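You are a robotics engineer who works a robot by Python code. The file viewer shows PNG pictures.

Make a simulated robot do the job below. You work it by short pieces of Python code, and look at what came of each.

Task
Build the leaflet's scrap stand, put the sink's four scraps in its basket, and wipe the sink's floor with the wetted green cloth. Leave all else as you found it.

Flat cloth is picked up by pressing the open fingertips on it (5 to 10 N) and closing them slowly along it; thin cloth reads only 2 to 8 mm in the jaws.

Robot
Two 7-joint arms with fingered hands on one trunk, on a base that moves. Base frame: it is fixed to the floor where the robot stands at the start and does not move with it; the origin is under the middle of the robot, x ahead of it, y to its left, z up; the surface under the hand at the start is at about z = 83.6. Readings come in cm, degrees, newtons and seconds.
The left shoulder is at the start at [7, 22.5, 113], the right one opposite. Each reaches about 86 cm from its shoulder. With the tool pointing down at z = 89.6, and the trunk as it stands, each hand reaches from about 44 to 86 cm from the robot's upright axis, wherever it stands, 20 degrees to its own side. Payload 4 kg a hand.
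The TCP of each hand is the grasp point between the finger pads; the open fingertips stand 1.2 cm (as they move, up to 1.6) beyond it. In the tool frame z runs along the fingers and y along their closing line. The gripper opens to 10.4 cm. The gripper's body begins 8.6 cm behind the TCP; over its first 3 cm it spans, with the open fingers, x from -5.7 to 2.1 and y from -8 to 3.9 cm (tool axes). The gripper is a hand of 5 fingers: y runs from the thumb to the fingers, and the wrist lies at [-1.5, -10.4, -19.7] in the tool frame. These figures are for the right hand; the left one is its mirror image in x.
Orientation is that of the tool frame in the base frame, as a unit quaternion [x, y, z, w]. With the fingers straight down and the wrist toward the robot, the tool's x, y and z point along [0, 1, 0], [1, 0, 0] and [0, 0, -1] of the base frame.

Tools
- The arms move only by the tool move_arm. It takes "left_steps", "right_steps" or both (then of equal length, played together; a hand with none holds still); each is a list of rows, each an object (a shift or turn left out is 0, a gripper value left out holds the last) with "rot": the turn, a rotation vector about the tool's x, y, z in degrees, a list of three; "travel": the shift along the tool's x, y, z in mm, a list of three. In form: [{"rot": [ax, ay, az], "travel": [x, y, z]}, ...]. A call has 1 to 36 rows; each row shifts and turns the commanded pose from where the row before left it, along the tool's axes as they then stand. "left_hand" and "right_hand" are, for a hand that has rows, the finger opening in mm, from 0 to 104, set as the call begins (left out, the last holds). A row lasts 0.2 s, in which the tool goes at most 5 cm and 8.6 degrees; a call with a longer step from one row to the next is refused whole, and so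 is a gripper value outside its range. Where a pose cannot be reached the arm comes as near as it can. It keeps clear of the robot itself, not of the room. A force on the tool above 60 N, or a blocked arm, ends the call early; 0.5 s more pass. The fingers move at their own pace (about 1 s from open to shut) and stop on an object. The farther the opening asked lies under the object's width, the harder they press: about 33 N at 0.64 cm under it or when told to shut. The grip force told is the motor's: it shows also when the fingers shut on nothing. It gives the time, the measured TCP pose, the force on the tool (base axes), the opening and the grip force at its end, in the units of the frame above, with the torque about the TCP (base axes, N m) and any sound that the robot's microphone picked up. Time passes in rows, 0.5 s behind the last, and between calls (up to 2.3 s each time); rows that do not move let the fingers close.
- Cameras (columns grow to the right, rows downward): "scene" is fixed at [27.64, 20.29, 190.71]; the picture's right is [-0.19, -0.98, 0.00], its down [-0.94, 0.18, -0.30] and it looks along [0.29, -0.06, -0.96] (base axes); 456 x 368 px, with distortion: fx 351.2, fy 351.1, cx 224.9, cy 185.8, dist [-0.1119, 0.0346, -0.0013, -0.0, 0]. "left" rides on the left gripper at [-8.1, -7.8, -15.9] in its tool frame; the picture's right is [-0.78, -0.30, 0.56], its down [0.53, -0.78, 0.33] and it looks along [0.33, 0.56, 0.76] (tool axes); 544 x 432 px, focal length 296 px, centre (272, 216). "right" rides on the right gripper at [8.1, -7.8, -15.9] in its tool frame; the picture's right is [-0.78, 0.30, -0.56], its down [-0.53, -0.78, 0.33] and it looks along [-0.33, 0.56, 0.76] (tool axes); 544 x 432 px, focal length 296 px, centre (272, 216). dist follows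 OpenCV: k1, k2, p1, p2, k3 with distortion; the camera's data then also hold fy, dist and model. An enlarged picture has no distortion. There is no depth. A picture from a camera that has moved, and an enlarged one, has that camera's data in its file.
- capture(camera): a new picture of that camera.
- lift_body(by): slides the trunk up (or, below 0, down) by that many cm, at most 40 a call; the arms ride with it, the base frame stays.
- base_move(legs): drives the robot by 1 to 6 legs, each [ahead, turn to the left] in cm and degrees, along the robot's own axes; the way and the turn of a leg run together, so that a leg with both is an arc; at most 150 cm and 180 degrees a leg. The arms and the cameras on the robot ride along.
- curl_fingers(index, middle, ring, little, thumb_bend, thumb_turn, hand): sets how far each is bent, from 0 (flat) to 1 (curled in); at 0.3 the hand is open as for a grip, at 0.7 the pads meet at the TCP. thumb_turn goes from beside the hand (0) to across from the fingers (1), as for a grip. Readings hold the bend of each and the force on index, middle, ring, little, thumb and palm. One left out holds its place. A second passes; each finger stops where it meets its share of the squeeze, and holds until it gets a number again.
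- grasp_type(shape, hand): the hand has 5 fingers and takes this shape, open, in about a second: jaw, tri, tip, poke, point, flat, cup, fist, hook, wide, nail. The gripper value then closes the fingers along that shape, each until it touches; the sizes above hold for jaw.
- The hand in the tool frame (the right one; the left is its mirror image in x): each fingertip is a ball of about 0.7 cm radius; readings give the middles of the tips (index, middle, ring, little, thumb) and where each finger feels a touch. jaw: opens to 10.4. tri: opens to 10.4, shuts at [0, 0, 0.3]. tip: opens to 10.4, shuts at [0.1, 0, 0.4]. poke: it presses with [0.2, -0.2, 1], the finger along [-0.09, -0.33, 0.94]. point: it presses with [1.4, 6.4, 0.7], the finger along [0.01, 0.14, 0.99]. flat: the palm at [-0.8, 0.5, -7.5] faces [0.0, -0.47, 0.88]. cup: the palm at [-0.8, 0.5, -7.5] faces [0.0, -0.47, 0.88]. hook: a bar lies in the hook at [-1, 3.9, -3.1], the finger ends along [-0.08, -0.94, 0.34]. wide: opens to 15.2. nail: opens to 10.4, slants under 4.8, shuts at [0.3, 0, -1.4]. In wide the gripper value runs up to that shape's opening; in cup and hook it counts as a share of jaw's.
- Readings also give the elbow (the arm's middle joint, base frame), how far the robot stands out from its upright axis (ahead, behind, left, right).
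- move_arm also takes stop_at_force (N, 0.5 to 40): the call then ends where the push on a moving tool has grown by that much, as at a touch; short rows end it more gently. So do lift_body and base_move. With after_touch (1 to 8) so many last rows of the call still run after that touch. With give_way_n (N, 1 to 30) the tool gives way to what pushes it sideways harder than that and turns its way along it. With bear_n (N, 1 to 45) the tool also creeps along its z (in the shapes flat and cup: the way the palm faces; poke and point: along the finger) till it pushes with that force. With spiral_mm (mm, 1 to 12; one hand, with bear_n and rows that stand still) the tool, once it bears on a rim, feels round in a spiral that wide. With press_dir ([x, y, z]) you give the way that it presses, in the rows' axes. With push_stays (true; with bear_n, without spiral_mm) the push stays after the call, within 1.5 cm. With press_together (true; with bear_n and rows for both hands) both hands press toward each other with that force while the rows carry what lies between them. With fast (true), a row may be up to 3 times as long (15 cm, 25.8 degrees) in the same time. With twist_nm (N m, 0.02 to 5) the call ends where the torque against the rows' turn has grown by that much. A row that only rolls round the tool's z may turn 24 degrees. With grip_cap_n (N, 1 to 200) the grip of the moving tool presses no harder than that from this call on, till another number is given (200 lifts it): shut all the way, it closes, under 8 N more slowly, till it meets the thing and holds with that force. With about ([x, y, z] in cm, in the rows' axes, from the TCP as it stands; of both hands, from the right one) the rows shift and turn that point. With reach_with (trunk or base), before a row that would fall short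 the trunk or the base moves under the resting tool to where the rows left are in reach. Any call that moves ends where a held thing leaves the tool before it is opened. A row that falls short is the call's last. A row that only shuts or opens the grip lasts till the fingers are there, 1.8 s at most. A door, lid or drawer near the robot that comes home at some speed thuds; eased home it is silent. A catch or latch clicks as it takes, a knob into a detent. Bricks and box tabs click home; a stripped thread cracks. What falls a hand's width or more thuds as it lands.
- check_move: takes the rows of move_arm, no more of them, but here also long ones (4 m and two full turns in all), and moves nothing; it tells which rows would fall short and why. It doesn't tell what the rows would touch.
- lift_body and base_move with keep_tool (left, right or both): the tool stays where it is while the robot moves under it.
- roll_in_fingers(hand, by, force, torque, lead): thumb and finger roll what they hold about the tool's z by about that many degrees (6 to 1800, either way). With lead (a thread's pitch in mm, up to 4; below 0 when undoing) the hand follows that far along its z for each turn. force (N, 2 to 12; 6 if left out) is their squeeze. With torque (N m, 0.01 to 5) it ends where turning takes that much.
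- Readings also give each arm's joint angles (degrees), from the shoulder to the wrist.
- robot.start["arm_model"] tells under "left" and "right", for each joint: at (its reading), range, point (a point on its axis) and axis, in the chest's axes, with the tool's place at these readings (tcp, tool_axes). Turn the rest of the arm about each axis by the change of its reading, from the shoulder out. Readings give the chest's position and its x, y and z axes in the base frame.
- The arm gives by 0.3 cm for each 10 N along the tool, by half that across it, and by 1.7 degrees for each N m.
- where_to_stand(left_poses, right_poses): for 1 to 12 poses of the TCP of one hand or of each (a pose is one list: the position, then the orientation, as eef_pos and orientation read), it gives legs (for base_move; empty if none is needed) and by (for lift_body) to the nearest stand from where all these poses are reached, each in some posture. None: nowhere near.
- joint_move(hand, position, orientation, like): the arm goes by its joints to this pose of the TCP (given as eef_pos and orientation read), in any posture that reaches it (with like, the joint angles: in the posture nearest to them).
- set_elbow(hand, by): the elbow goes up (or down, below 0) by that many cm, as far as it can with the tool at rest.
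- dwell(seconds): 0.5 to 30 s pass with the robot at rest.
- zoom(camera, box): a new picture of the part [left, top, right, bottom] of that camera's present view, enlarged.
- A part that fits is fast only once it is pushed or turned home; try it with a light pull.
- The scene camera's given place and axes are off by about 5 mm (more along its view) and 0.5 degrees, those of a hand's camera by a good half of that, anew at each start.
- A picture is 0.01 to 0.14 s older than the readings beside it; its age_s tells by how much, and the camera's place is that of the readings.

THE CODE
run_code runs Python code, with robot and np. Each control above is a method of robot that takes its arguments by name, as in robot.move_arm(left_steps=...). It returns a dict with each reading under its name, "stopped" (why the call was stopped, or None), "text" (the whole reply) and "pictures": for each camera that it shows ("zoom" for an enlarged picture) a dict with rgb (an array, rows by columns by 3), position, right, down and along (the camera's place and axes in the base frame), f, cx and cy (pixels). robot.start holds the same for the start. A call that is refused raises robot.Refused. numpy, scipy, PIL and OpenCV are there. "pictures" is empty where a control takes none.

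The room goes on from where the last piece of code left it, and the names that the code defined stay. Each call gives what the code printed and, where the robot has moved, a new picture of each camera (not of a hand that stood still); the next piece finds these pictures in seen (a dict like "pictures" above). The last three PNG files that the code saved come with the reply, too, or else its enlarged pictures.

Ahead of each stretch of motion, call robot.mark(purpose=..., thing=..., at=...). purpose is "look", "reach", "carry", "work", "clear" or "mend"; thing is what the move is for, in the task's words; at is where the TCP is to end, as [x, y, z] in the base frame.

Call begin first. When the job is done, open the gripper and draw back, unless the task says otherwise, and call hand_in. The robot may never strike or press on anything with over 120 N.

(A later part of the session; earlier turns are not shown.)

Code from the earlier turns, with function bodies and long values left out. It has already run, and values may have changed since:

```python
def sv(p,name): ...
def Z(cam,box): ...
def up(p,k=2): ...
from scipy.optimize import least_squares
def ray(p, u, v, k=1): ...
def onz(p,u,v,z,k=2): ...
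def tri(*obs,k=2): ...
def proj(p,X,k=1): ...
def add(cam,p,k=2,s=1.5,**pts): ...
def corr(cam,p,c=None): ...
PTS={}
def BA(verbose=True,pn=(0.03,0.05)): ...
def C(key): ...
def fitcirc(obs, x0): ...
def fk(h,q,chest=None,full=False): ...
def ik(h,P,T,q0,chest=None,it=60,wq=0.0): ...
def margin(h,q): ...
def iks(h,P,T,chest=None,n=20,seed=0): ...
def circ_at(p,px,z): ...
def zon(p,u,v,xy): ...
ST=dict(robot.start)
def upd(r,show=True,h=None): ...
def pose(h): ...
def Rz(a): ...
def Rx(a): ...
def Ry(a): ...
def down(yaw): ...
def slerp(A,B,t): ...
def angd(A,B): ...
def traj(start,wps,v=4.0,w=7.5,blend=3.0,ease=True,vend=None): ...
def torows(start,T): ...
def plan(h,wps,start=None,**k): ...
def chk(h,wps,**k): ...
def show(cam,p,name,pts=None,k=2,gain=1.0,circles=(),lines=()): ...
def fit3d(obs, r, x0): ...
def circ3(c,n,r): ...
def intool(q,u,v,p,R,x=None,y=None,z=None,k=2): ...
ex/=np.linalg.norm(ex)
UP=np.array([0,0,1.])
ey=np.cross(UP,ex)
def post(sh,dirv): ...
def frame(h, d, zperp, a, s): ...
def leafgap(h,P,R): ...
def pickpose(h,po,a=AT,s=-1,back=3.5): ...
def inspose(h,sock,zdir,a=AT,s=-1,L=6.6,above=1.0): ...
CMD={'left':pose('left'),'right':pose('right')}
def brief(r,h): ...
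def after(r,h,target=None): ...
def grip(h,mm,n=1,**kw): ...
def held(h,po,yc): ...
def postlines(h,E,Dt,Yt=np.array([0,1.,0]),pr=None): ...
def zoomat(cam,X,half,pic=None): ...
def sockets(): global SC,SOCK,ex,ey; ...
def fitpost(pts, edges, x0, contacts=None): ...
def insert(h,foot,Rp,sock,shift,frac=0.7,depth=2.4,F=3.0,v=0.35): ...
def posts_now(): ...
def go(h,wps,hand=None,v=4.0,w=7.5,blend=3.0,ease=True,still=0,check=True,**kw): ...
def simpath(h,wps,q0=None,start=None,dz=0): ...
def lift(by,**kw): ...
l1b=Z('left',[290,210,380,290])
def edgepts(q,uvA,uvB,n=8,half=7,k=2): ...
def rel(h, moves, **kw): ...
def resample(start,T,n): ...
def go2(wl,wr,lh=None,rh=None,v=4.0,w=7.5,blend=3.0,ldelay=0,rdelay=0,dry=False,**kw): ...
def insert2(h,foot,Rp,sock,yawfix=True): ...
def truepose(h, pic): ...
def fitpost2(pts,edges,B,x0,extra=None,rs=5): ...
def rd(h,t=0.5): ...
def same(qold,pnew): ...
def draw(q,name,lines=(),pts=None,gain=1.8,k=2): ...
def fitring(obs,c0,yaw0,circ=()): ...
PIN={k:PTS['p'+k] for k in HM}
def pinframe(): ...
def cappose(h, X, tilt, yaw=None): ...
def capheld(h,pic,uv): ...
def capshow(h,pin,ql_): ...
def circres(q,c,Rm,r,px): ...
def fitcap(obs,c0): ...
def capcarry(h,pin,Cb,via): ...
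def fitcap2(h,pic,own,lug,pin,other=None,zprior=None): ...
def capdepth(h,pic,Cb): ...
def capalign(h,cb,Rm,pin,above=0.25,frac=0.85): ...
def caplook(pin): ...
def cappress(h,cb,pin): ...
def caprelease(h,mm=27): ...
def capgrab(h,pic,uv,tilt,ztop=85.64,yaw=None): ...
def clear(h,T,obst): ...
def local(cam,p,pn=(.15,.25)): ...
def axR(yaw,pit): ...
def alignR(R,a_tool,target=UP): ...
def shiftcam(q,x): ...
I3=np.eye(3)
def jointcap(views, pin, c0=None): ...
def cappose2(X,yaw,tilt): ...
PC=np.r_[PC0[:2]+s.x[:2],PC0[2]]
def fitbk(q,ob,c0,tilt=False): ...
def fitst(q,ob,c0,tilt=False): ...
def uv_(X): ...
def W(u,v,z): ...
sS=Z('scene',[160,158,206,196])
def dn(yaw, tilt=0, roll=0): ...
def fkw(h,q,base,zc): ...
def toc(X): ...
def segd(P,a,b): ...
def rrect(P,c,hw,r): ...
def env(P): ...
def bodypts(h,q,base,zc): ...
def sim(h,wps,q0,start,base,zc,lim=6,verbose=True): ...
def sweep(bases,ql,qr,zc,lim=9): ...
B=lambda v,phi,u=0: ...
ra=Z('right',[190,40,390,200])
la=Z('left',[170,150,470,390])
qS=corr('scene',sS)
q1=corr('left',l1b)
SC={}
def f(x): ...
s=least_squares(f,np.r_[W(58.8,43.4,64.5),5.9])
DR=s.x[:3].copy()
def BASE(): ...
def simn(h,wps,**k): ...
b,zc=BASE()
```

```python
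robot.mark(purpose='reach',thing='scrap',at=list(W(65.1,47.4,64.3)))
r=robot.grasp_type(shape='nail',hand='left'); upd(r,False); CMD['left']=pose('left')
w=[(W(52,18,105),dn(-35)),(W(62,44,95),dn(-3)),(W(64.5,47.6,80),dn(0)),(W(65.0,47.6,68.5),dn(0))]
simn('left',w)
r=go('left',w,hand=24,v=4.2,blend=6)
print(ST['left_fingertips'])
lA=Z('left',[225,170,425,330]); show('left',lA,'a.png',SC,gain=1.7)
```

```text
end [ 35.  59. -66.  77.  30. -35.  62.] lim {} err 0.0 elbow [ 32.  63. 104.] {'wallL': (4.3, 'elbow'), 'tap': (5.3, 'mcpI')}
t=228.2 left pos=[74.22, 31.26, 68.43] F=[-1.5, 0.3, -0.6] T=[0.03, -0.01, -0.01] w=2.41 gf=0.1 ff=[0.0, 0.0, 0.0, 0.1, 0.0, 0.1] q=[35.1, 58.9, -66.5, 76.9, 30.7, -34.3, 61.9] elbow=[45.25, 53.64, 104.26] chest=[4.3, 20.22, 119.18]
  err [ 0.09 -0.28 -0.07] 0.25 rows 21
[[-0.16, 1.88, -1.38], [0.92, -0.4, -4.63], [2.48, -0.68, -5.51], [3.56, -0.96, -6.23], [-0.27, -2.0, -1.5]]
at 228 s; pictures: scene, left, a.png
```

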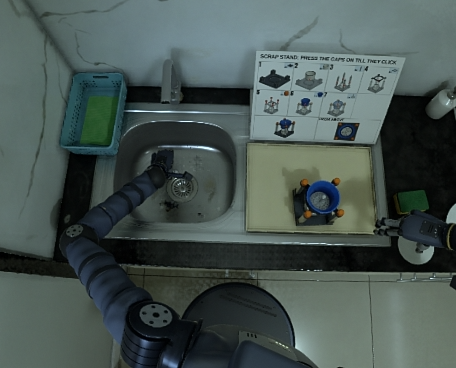

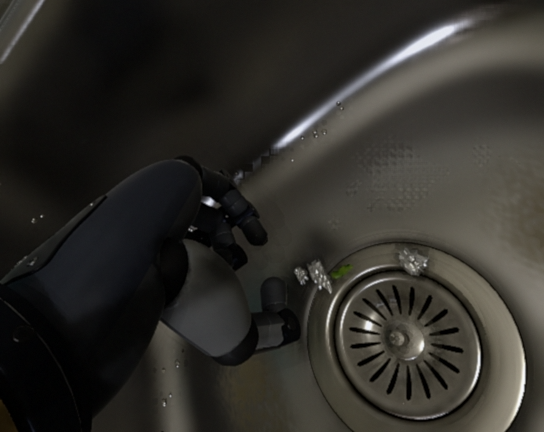

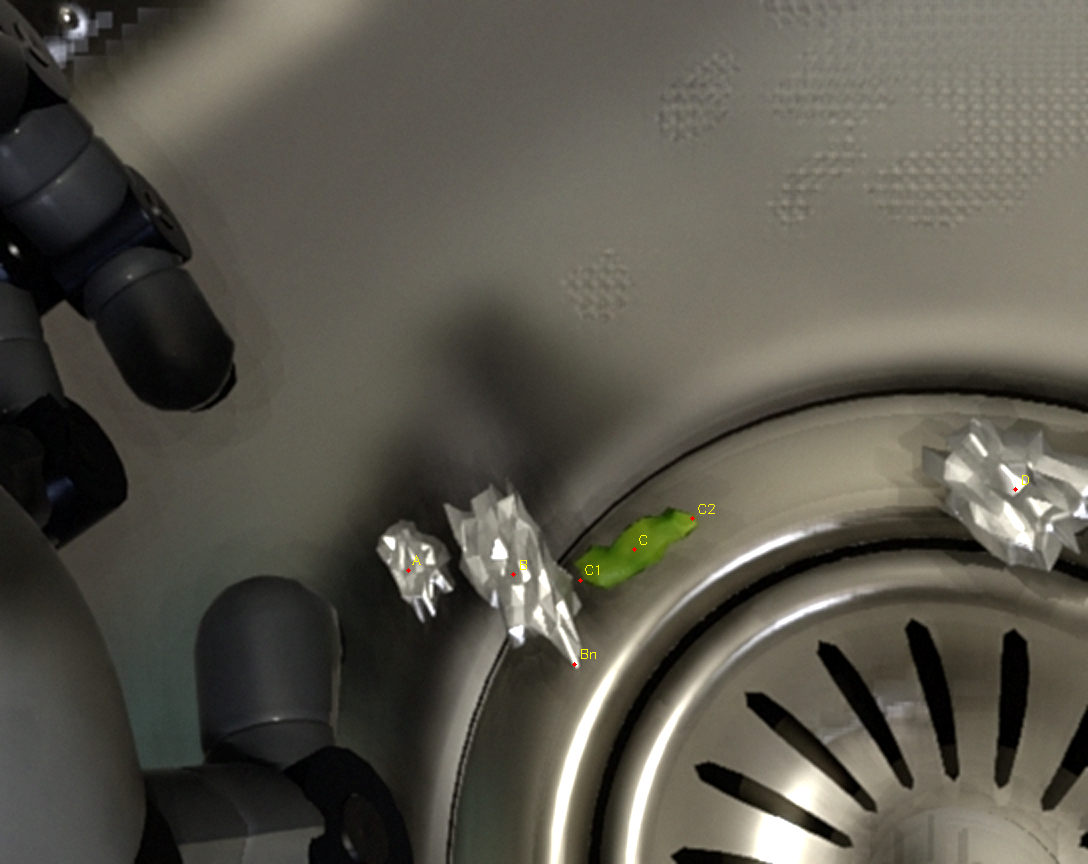

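```python
lDr=Z('left',[290,225,544,428]); show('left',lDr,'b.png',{},gain=1.7,lines=[circ3(DR,UP,5.86)])
lA2=Z('left',[280,240,360,304]); show('left',lA2,'a.png',{},gain=1.7)
```

```text
at 228 s; pictures: b.png, a.png
```

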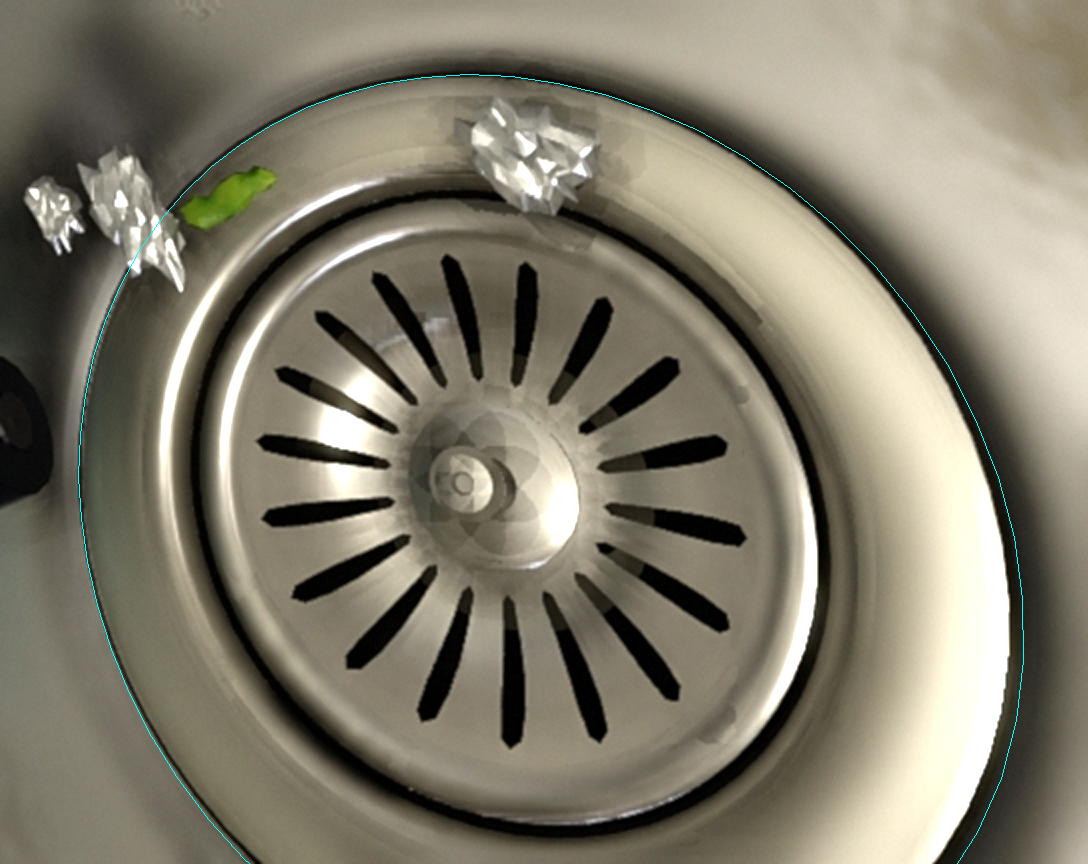

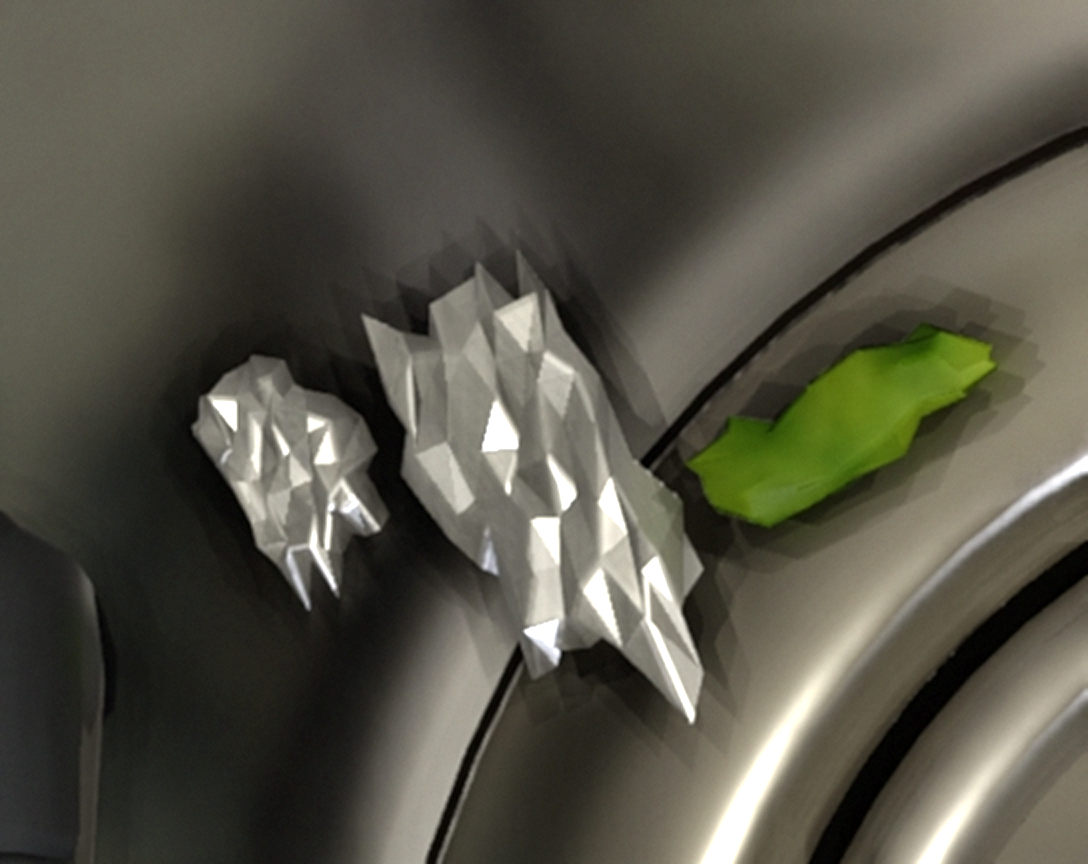

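```python
q=corr('left',lA2); XA=onz(q,290,465,65.05); XB=onz(q,535,480,65.05); XC=onz(q,845,425,64.7); print(toc([XA,XB,XC]))
for n,pp,z in [('A',[(195,428),(260,356),(375,440),(387,525),(307,608)],65.0),('B',[(363,315),(520,252),(402,468),(680,510),(693,722),(535,678)],65.0)]: print(n,[toc(onz(q,u,v,z))[0,:2].round(2) for u,v in pp])
R=dn(0); CMD['left']=pose('left')
Pt=np.r_[XA[:2],64.0]+0.05*ey-R@np.array([-.22,-.05,0])
r=go('left',[(Pt+[0,0,2],R),(Pt+[0,0,.8],R),(Pt-[0,0,.5],R)],v=0.6,blend=.5,stop_at_force=2.5)
print(ST['left_fingertips'],ST['left_finger forces'])
la=Z('left',[224,215,334,303]); show('left',la,'a.png',{'A':XA,'pinch':pose('left')[0]+pose('left')[1]@np.array([-.22,0,-1.0])},gain=2.2)
```

```text
[[65.1  47.25 65.05]
 [64.35 46.   65.05]
 [63.94 44.48 64.7 ]]
A [array([65.59, 47.71]), array([65.76, 47.19]), array([65.01, 46.76]), array([64.56, 46.88]), array([64.38, 47.48])]
B [array([65.66, 46.54]), array([65.51, 45.58]), array([64.79, 46.68]), array([63.86, 45.37]), array([62.88, 45.76]), array([63.46, 46.44])]
t=230.8 left pos=[74.03, 31.58, 64.32] F=[-0.9, -0.8, 1.6] T=[0.01, -0.03, 0.02] w=2.42 gf=0.0 ff=[1.3, 0.0, 0.1, 0.0, 0.0, 0.0] q=[32.3, 53.8, -65.8, 68.8, 27.1, -29.8, 63.0] elbow=[44.71, 52.09, 101.78] chest=[4.26, 20.22, 119.18]
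  tips [[-0.29, 1.87, -1.36], [0.92, -0.4, -4.63], [2.48, -0.68, -5.51], [3.56, -0.96, -6.23], [-0.27, -2.0, -1.5]] touch [[-0.51, 2.34, -0.69], None, None, None, None]
  >> stopped in row 10 (left hand): the force on the tool changed by as much as was asked; the commanded pose now lies on the row's line, as far along as the tool got
  err [-0.24  0.16  0.82] 0.35 rows 10
[[-0.29, 1.87, -1.36], [0.92, -0.4, -4.63], [2.48, -0.68, -5.51], [3.56, -0.96, -6.23], [-0.27, -2.0, -1.5]] [1.3, 0.0, 0.1, 0.0, 0.0, 0.0]
at 231 s; pictures: scene, left, a.png
```

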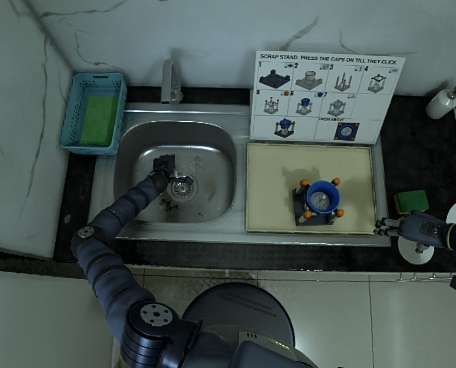

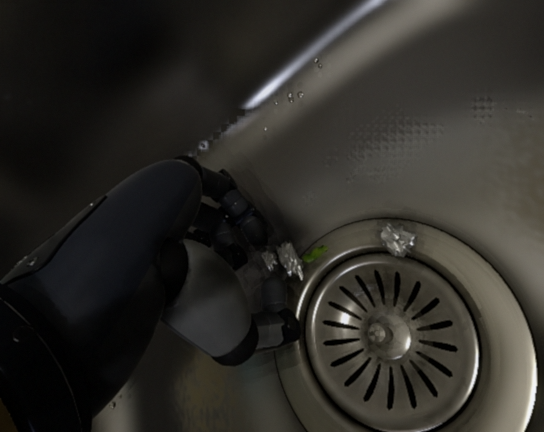

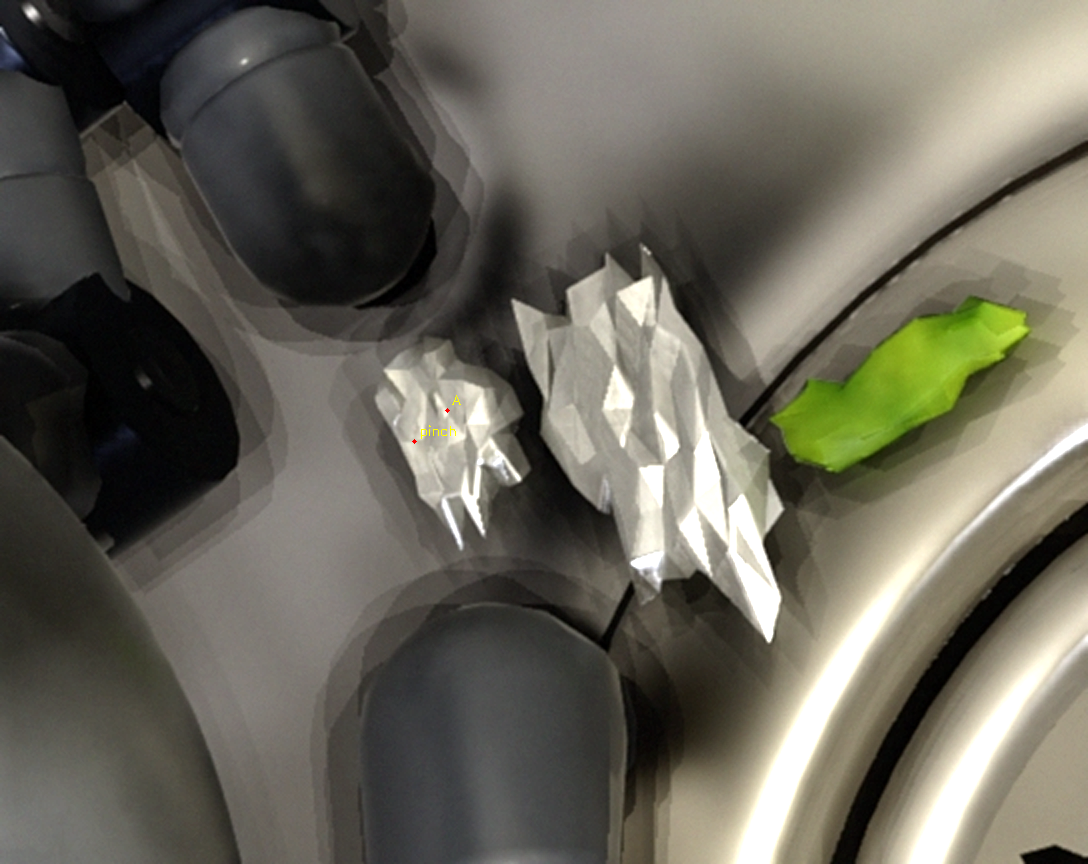

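```python
r=grip('left',0,n=4,grip_cap_n=5,bear_n=2.5)
print(ST['left_fingertips'],ST['left_finger forces'])
la=Z('left',[224,215,334,303]); show('left',la,'a.png',{},gain=2.2)
```

```text
t=233.3 left pos=[73.96, 31.42, 64.15] F=[-0.23, 0.21, 2.25] T=[-0.02, 0.01, 0.01] w=0.02 gf=4.9 ff=[0.0, 0.1, 0.1, 0.0, 0.0, 0.0] q=[32.4, 53.5, -65.8, 68.6, 27.2, -29.8, 62.9] elbow=[45.02, 52.2, 101.76] chest=[4.25, 20.2, 119.18]
[[-0.41, 0.57, -1.39], [0.8, -0.27, -5.37], [2.51, -0.68, -6.18], [3.6, -0.76, -6.68], [-0.31, -0.62, -1.65]] [0.0, 0.1, 0.1, 0.0, 0.0, 0.0]
at 233 s; pictures: scene, left, a.png
```

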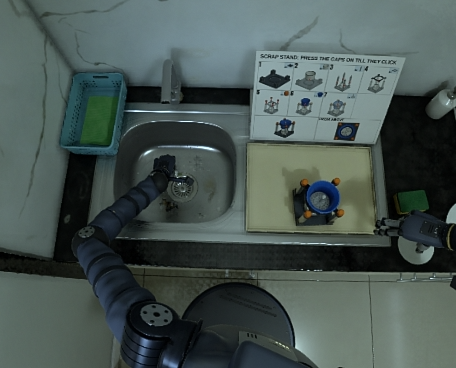

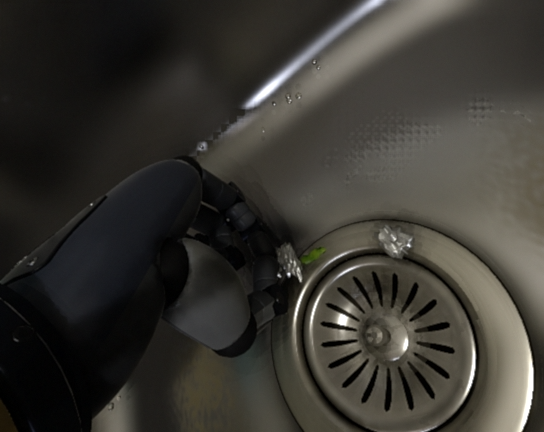

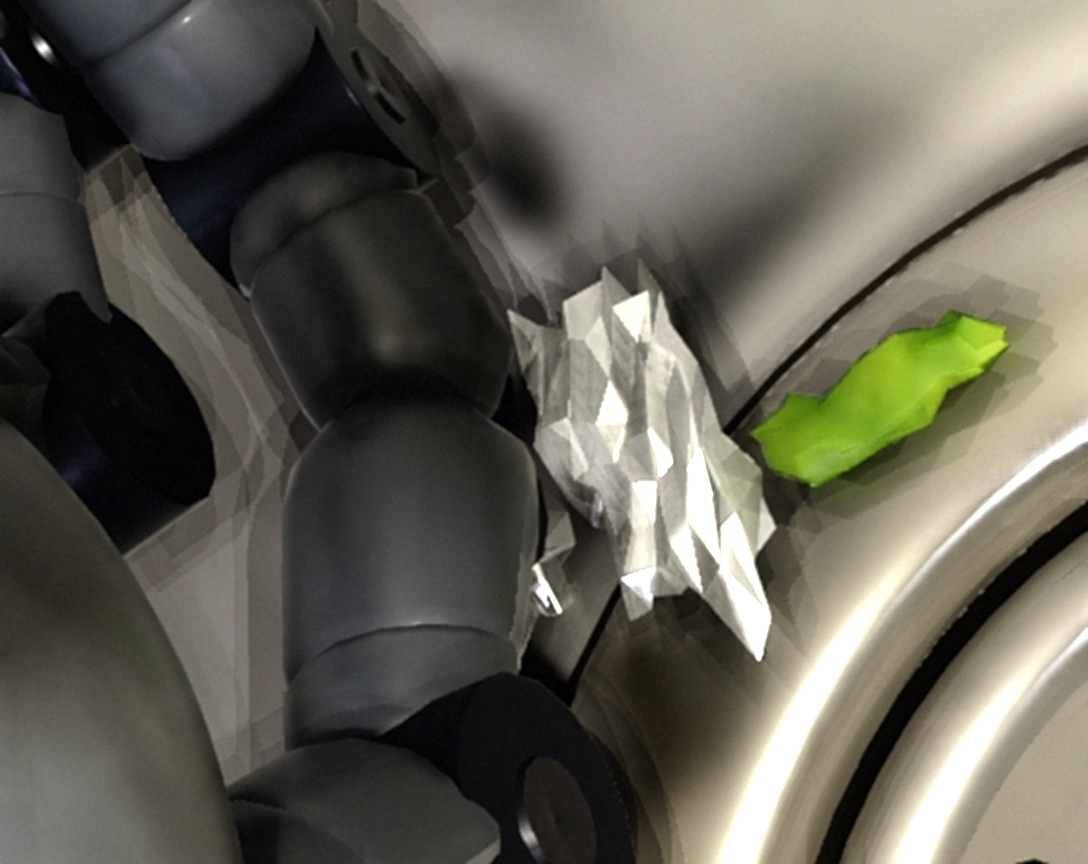

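```python
robot.mark(purpose='mend',thing='scrap',at=list(pose('left')[0]+[0,0,1]))
CMD['left']=pose('left')
r=rel('left',[[0,0,.6],[0,0,.4]])
lb=Z('left',[224,215,334,303]); show('left',lb,'b.png',{},gain=2.2)
```

```text
t=234.2 left pos=[74.07, 31.46, 65.19] F=[-0.3, 0.0, -0.4] T=[-0.02, 0.04, 0.01] w=0.02 gf=5.1 ff=[0.0, 0.1, 0.0, 0.0, 0.0, 0.1] q=[32.7, 54.6, -65.6, 70.5, 27.8, -31.0, 62.7] elbow=[44.8, 52.15, 102.01] chest=[4.31, 20.2, 119.18]
at 234 s; pictures: scene, left, b.png
```

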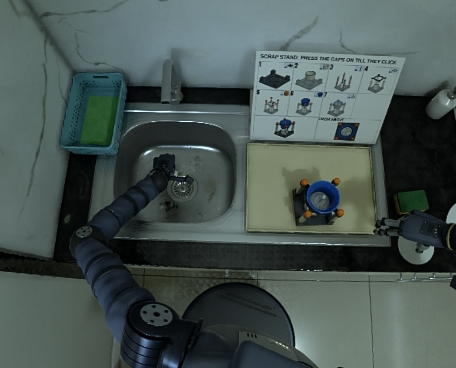

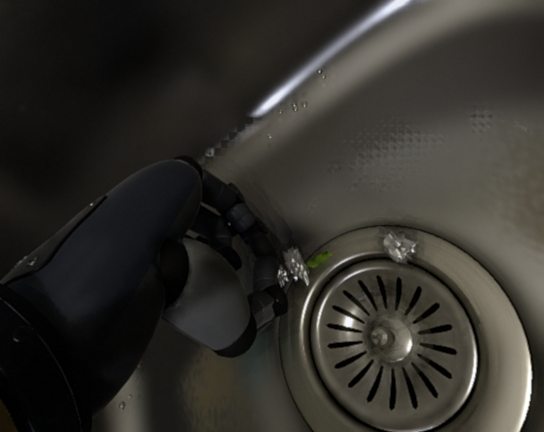

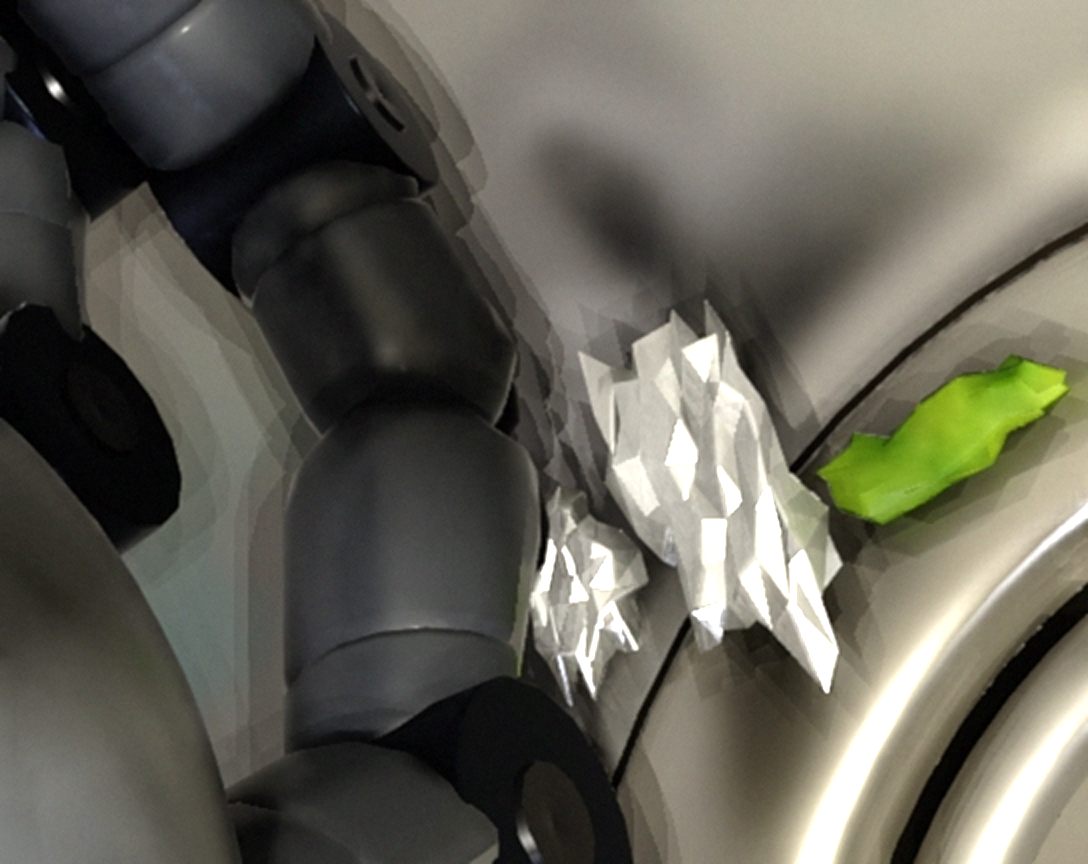

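```python
print(ST['left_fingertips'],ST['left_bend'])
qd=corr('left',lDr)
C0={'out':[(80,470),(130,265),(260,130),(470,72),(700,140),(880,290),(1003,600),(985,760),(255,855),(120,660)],'gapo':[(192,460),(280,255),(450,189),(650,250),(790,420),(829,560),(780,740),(590,838),(380,790),(240,625)],'gapi':[(204,460),(288,262),(450,198),(645,260),(782,425),(819,560),(772,735),(590,826),(385,778),(250,620)],
'slo':[(447,254),(377,271),(317,312),(277,370),(257,441),(262,519),(293,599),(347,668),(423,721),(511,748),(603,742),(678,699),(728,629),(746,541),(727,443),(678,359),(607,297),(528,262)]}
def f(x):
    D={'out':(x[2],5.86),'gapo':(x[3],x[4]),'gapi':(x[5],x[6]),'slo':(x[7],x[8])}; f.D=D; r=[]
    for k,px in C0.items(): r+=[e/2 for e in circres(qd,np.r_[x[:2],D[k][0]],I3,D[k][1],px)]
    r+=[e/2 for e in circres(qS,np.r_[x[9:11],x[3]-x[2]+64.54],I3,x[4],[(228,595),(440,380),(658,580),(290,445),(560,415)])]+[e/2 for e in circres(qS,np.r_[x[9:11],64.54],I3,5.86,[(133,590),(200,410),(440,285),(640,358),(745,570),(700,725)])]
    return r
s=least_squares(f,np.r_[DR,64.2,4.1,64.2,4,63.8,3.3,DR[:2]]); f(s.x); print(toc(np.r_[s.x[:2],0]),{k:np.round(v,2) for k,v in f.D.items()},np.round(s.fun,1))
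print(np.round(toc(onz(corr('left',lb),590,590,64.85)),2))
```

```text
[[-0.41, 0.57, -1.39], [0.72, -0.2, -5.69], [2.52, -0.54, -6.39], [3.71, -0.58, -6.89], [-0.2, -0.59, -1.67]] [0.76, 0.99, 1.0, 1.0, 0.99, 1.0]
[[58.98 43.49  0.  ]] {'out': array([64.25,  5.86]), 'gapo': array([63.48,  4.24]), 'gapi': array([63.21,  4.15]), 'slo': array([62.96,  3.34])} [-0.1 -0.5 -0.8 -2.4  1.1  1.2  1.2 -0.1  1.7  0.4  0.2 -0.7 -1.4 -0.3  2.8 -0.  -3.4 -0.8 -2.3  3.5  0.4 -0.8 -1.3  1.6  3.9  0.9 -3.9 -0.8 -1.8
  3.4 -0.8 -0.5 -0.   0.3 -0.2 -0.2 -0.1  0.2  0.7  0.7  0.1  0.7  0.6  0.1 -0.2 -0.9 -0.9 -0.9  2.6 -0.8  2.4 -0.2  2.2  0.4  1.1 -2.3  0.9 -0.4
  0. ]
[[64.13 47.09 64.85]]
at 234 s; pictures: none, as the robot has not moved
```

```python
NM=np.array([-.28,0,-.72])
def npose(N,R): return np.array(N)-R@NM,R
q=corr('left',lb); XB=onz(q,722,500,64.85); print(toc(XB),[toc(onz(q,u,v,z))[0].round(2) for u,v,z in [(828,692,64.45),(705,645,64.5),(650,330,65.15),(705,300,65.15)]])
R=dn(3,-17); N=np.r_[XB[:2],64.45]
w=[npose(N+[0,0,1.7],R),npose(N+[0,0,.8],R),npose(N-[0,0,.4],R)]
simn('left',w); robot.mark(purpose='reach',thing='scrap',at=list(npose(N,R)[0]))
r=go('left',w[:1],hand=31,v=1,w=5)
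la=Z('left',[224,215,334,303]); p,Rr=pose('left'); show('left',la,'a.png',{'B':XB,'N':p+Rr@NM},gain=2.2); print(ST['left_fingertips'])
```

```text
[[64.21 46.01 64.85]] [array([62.94, 45.98, 64.45]), array([63.57, 46.62, 64.5 ]), array([65.34, 45.93, 65.15]), array([65.32, 45.5 , 65.15])]
  end [ 43.  48. -72.  57.  59. -41.  39.] lim {} err 0.0 elbow [ 36.  57. 102.] {'rim': (4.8, 'mcpI')}
t=235.6 left pos=[72.73, 30.44, 65.3] F=[-0.5, -0.5, 0.4] T=[0.01, 0.02, -0.04] w=3.11 gf=0.1 ff=[0.0, 0.0, 0.1, 0.0, 0.1, 0.0] q=[42.6, 50.5, -70.1, 62.1, 57.3, -44.5, 40.3] elbow=[47.77, 48.95, 103.0] chest=[4.3, 20.2, 119.18]
  err [-0.12 -0.05 -0.16] 0.15 rows 5
[[-0.13, 2.3, -1.39], [0.79, -0.38, -4.79], [2.49, -0.73, -5.64], [3.52, -0.79, -6.14], [-0.28, -2.52, -1.4]]
at 236 s; pictures: scene, left, a.png
```

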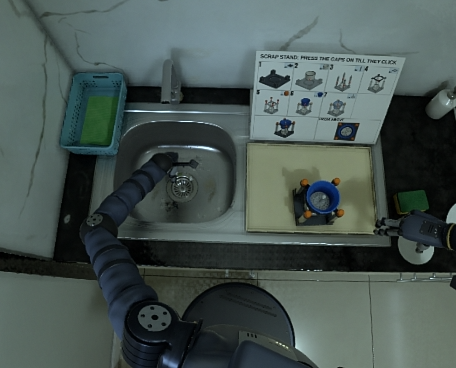

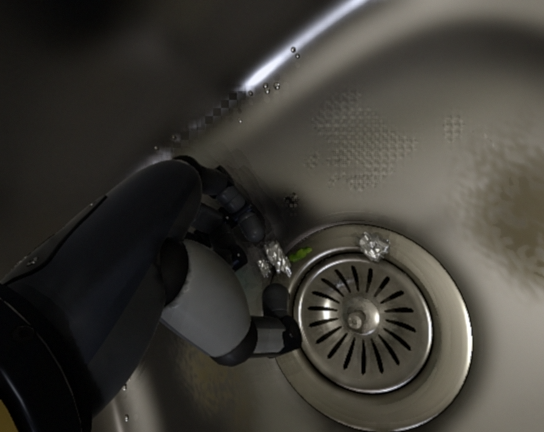

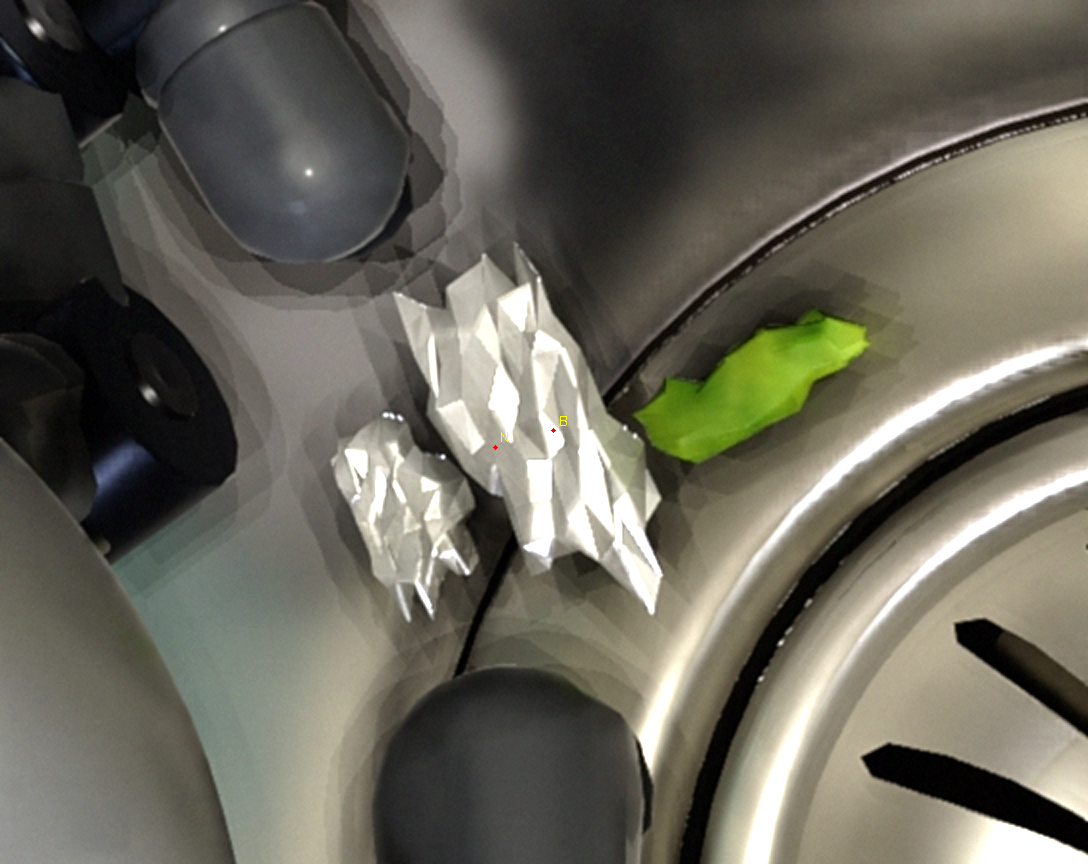

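```python
q=corr('left',la); XB=onz(q,540,435,64.85); print(toc(XB))
N=np.r_[XB[:2],64.45]+0.05*ex; CMD['left']=pose('left')
r=go('left',[npose(N+[0,0,.8],R),npose(N-[0,0,.5],R)],v=0.4,blend=.3,stop_at_force=2.5)
p,Rr=pose('left'); print('N',toc(p+Rr@NM),ST['left_fingertips'],ST['left_finger forces'])
la=Z('left',[224,215,334,303]); show('left',la,'a.png',{'B':XB,'N':p+Rr@(NM-[0,0,.35])},gain=2.0)
```

```text
[[64.23 46.12 64.85]]
t=236.8 left pos=[73.03, 30.7, 65.06] F=[-1.0, 0.3, 0.2] T=[-0.01, -0.02, -0.02] w=3.11 gf=0.1 ff=[0.7, 0.0, 0.0, 0.0, 0.0, 0.0] q=[42.4, 50.0, -69.9, 60.9, 57.5, -43.9, 39.4] elbow=[47.7, 48.6, 102.65] chest=[4.26, 20.2, 119.18]
  tips [[-0.23, 2.16, -1.4], [0.79, -0.38, -4.79], [2.51, -0.66, -5.39], [3.52, -0.79, -6.14], [-0.28, -2.52, -1.4]] touch [[-0.01, 4.1, -1.23], None, None, None, None]
  >> stopped in row 3 (left hand): the force on the tool changed by as much as was asked; the commanded pose now lies on the row's line, as far along as the tool got
  err [0.1  0.12 1.8 ] 0.13 rows 7
N [[64.34 46.26 65.75]] [[-0.23, 2.16, -1.4], [0.79, -0.38, -4.79], [2.51, -0.66, -5.39], [3.52, -0.79, -6.14], [-0.28, -2.52, -1.4]] [0.7, 0.0, 0.0, 0.0, 0.0, 0.0]
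at 237 s; pictures: scene, a.png
```

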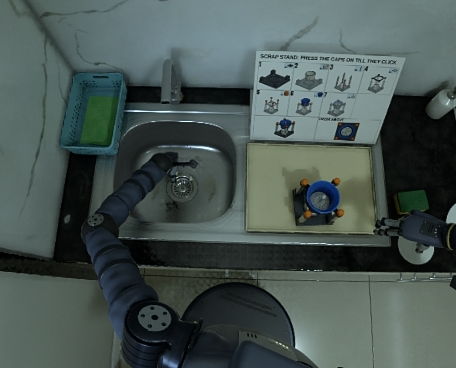

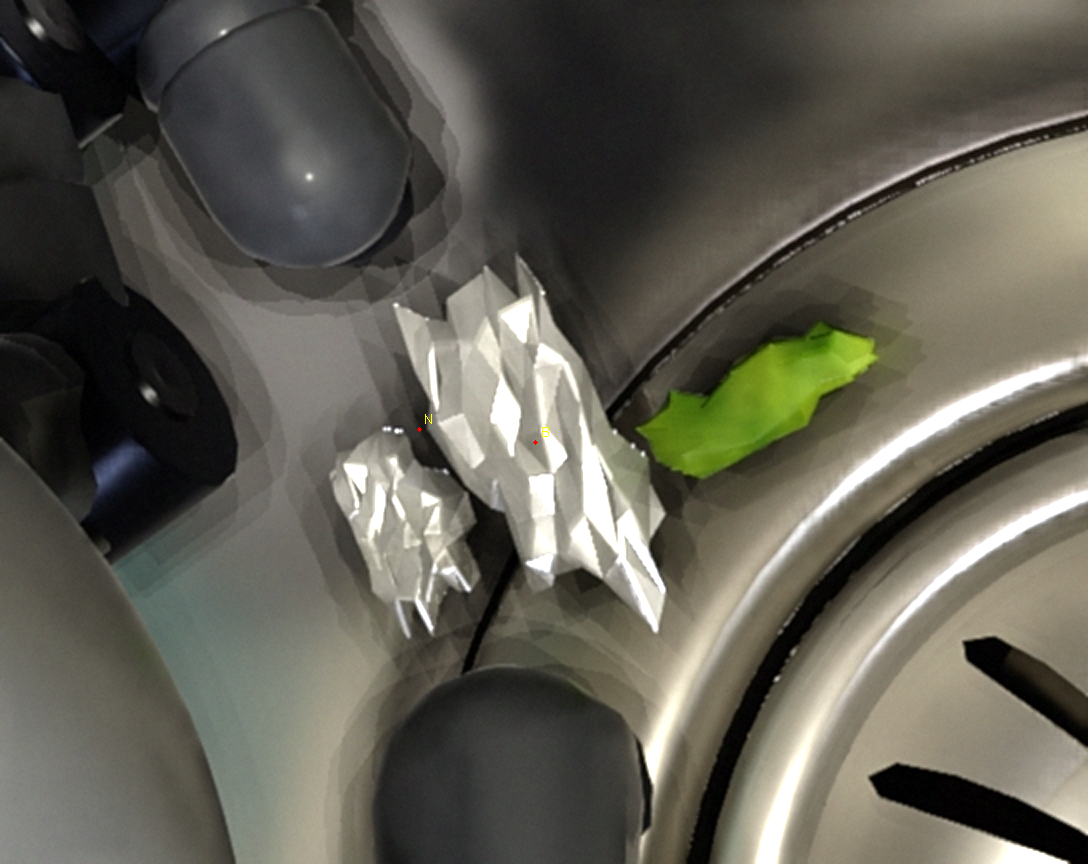

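```python
def elbowup(h,q,dz,zc):
    q=np.array(q,float); P,R,pts,axs=fk(h,q,[0,0,zc],True); z0=pts[3][2]
    for _ in range(300):
        p,t,pts,axs=fk(h,q,[0,0,zc],True)
        if (pts[3][2]-z0-dz)*np.sign(dz)>=0: break
        J=np.vstack([np.cross(axs,p-pts).T,20*axs.T]); n=np.linalg.svd(J)[2][-1]
        g=fk(h,q+n*.5,[0,0,zc],True)[2][3][2]-pts[3][2]
        if abs(g)<1e-3: break
        q,_=ik(h,P,R,q+n*np.sign(g*dz)*1.0,[0,0,zc])
    return q
b,zc=BASE(); q0=np.array(ST['left_joint angles']); N=np.r_[XB[:2],64.45]
for dz in (0,5,8,10):
    q1=elbowup('left',q0,dz,zc) if dz else q0; print('dz',dz,q1.round())
    for yaw,tl in ((3,16),(20,16),(3,10)):
        R=dn(yaw,tl); q2=sim('left',[npose(N+[0,0,2],R),npose(N,R)],q1,None,b,zc,lim=4)
    sim('left',[(W(62,43,80),dn(3,5)),(W(61,40,93),dn(0)),(W(53,14,104),dn(-20)),(W(48,1.5,102),dn(-30)),(W(48,1.5,96),dn(-30))],q2,None,b,zc,lim=4)
```

```text
dz 0 [ 42.  50. -70.  61.  58. -44.  39.]
  end [ 18.  50. -54.  73. -18. -32.  97.] lim {} err 0.0 elbow [28. 61. 98.] {'rim': (-1.8, 'fore')}
  end [ 25.  47. -63.  74. -12. -51. 107.] lim {} err 0.0 elbow [30. 59. 98.] {'rim': (-1.5, 'fore')}
  end [ 24.  52. -59.  73.  -3. -32.  88.] lim {} err 0.0 elbow [ 30.  61. 100.] {'rim': (0.1, 'fore')}
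  end [ 67.  15. -71. 106.  36. -93.  65.] lim {} err 0.0 elbow [ 44.  38. 107.] {'rim': (1.2, 'fore'), 'stand': (1.3, 'pipI')}
dz 5 [  61.   50. -106.   61.   72.  -32.   48.]
  end [ 38.  54. -87.  73. -19. -37. 120.] lim {} err 0.01 elbow [ 33.  61. 103.] {'rim': (0.0, 'fore')}
  end [ 45.  50. -97.  74.  -5. -53. 125.] lim {} err 0.01 elbow [ 35.  58. 103.] {'rim': (0.8, 'fore')}
  end [ 42.  55. -91.  73.  -6. -33. 111.] lim {} err 0.01 elbow [ 34.  61. 104.] {'rim': (2.0, 'fore')}
  end [ 84.  18. -89. 106.  48. -81.  77.] lim {} err 0.0 elbow [ 46.  38. 116.] {'rim': (2.6, 'fore'), 'stand': (1.3, 'pipI')}
dz 8 [  73.   46. -130.   61.   83.  -23.   53.]
  end [  48.   54. -104.   73.  -19.  -39.  130.] lim {} err 0.01 elbow [ 35.  60. 105.] {'rim': (0.6, 'fore')}
  end [  56.   48. -116.   74.   -0.  -54.  135.] lim {} err 0.01 elbow [ 38.  56. 105.] {'rim': (1.6, 'fore')}
  end [  52.   54. -108.   73.   -7.  -34.  122.] lim {} err 0.01 elbow [ 36.  60. 106.] {'rim': (2.6, 'fore')}
  end [  95.   17. -101.  106.   54.  -73.   85.] lim {} err 0.0 elbow [ 46.  38. 122.] {'rim': (3.2, 'fore'), 'stand': (1.3, 'pipI')}
dz 10 [  80.   41. -148.   61.   96.  -15.   53.]
  end [  51.   53. -110.   73.  -19.  -39.  133.] lim {3: 0} err 0.01 elbow [ 36.  59. 105.] {'rim': (0.8, 'fore')}
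  end [  60.   46. -123.   74.    1.  -54.  139.] lim {3: 0} err 0.01 elbow [ 39.  56. 106.] {'rim': (1.8, 'fore')}
  end [  56.   53. -113.   73.   -8.  -34.  126.] lim {3: 0} err 0.01 elbow [ 37.  59. 107.] {'rim': (2.8, 'fore')}
  end [  99.   16. -106.  106.   56.  -69.   87.] lim {} err 0.0 elbow [ 46.  37. 124.] {'rim': (3.4, 'fore'), 'stand': (1.3, 'pipI')}
at 237 s; pictures: none, as the robot has not moved
```

```python
robot.mark(purpose='mend',thing='scrap',at=list(npose(N,dn(10,13))[0]))
p,Rr=pose('left'); CMD['left']=(p,Rr)
r=go('left',[npose(N+[0,0,2.3],dn(6,0))],v=1.5,w=6)
r=robot.set_elbow(hand='left',by=6); upd(r,False); brief(r,'left'); CMD['left']=pose('left')
R=dn(10,13); simn('left',[npose(N+[0,0,1.6],R),npose(N,R)],lim=5)
```

```text
t=238.2 left pos=[73.1, 30.46, 65.96] F=[0.2, 0.1, -0.3] T=[-0.05, 0.0, 0.02] w=3.11 gf=0.0 ff=[0.0, 0.0, 0.1, 0.0, 0.0, 0.0] q=[32.8, 55.0, -65.4, 75.5, 23.5, -38.7, 72.0] elbow=[44.88, 52.52, 102.23] chest=[4.3, 20.2, 119.18]
  err [ 0.02 -0.09 -0.07] 0.34 rows 5
t=239.7 left pos=[73.1, 30.5, 65.96] F=[0.5, -1.5, 0.1] T=[-0.02, -0.02, -0.03] w=3.11 gf=0.2 ff=[0.1, 0.0, 0.0, 0.0, 0.1, 0.0] q=[59.6, 55.8, -108.5, 75.5, 22.5, -32.1, 97.8] elbow=[49.82, 50.03, 108.17] chest=[4.29, 20.2, 119.19]
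  end [  47.   53. -100.   74.   -7.  -42.  122.] lim {} err 0.0 elbow [ 35.  59. 104.] {'rim': (1.4, 'fore')}
at 240 s; pictures: scene, left
```

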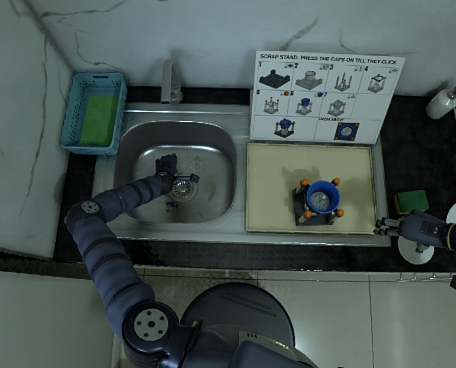

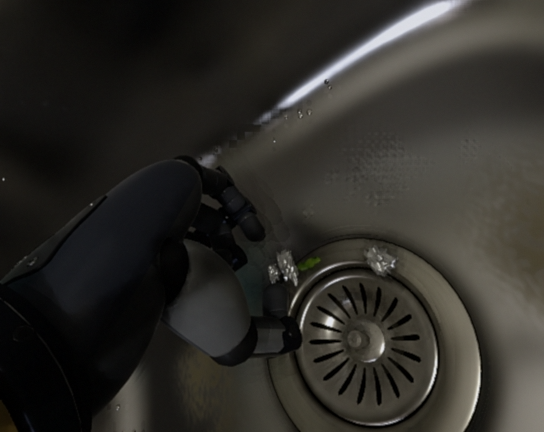

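```python
R=dn(7,13)
r=go('left',[npose(N+[0,0,1.3],R)],v=1,w=4.5)
simn('left',[npose(N,R)],lim=5)
p,Rr=pose('left'); la=Z('left',[224,215,334,303]); show('left',la,'a.png',{'B':XB,'N':p+Rr@NM},gain=2.0)
sx=Z('scene',[70,160,200,266]); b,zc=BASE(); Nn,X,rr=bodypts('left',ST['left_joint angles'],b,zc)
show('scene',sx,'b.png',{f'{n}{i}':W(*x) for i,(n,x) in enumerate(zip(Nn,X)) if n in('wrist','elbow','cam')},gain=2.0,lines=[circ3(W(*X[i]),np.array(sx['along']),rr[i]) for i,n in enumerate(Nn) if n in('wrist','fore','elbow')])
```

```text
t=240.9 left pos=[73.14, 30.4, 65.15] F=[0.3, 0.0, -0.5] T=[0.0, -0.01, 0.01] w=3.11 gf=0.2 ff=[0.1, 0.0, 0.0, 0.1, 0.1, 0.1] q=[47.5, 55.7, -98.8, 77.5, -8.1, -40.5, 119.3] elbow=[47.72, 51.24, 105.23] chest=[4.3, 20.2, 119.19]
  err [-0.09 -0.14  0.1 ] 0.41 rows 5
  end [ 46.  54. -99.  74. -10. -40. 121.] lim {} err 0.0 elbow [ 35.  60. 104.] {'rim': (1.3, 'fore')}
at 241 s; pictures: scene, left, a.png, b.png
```

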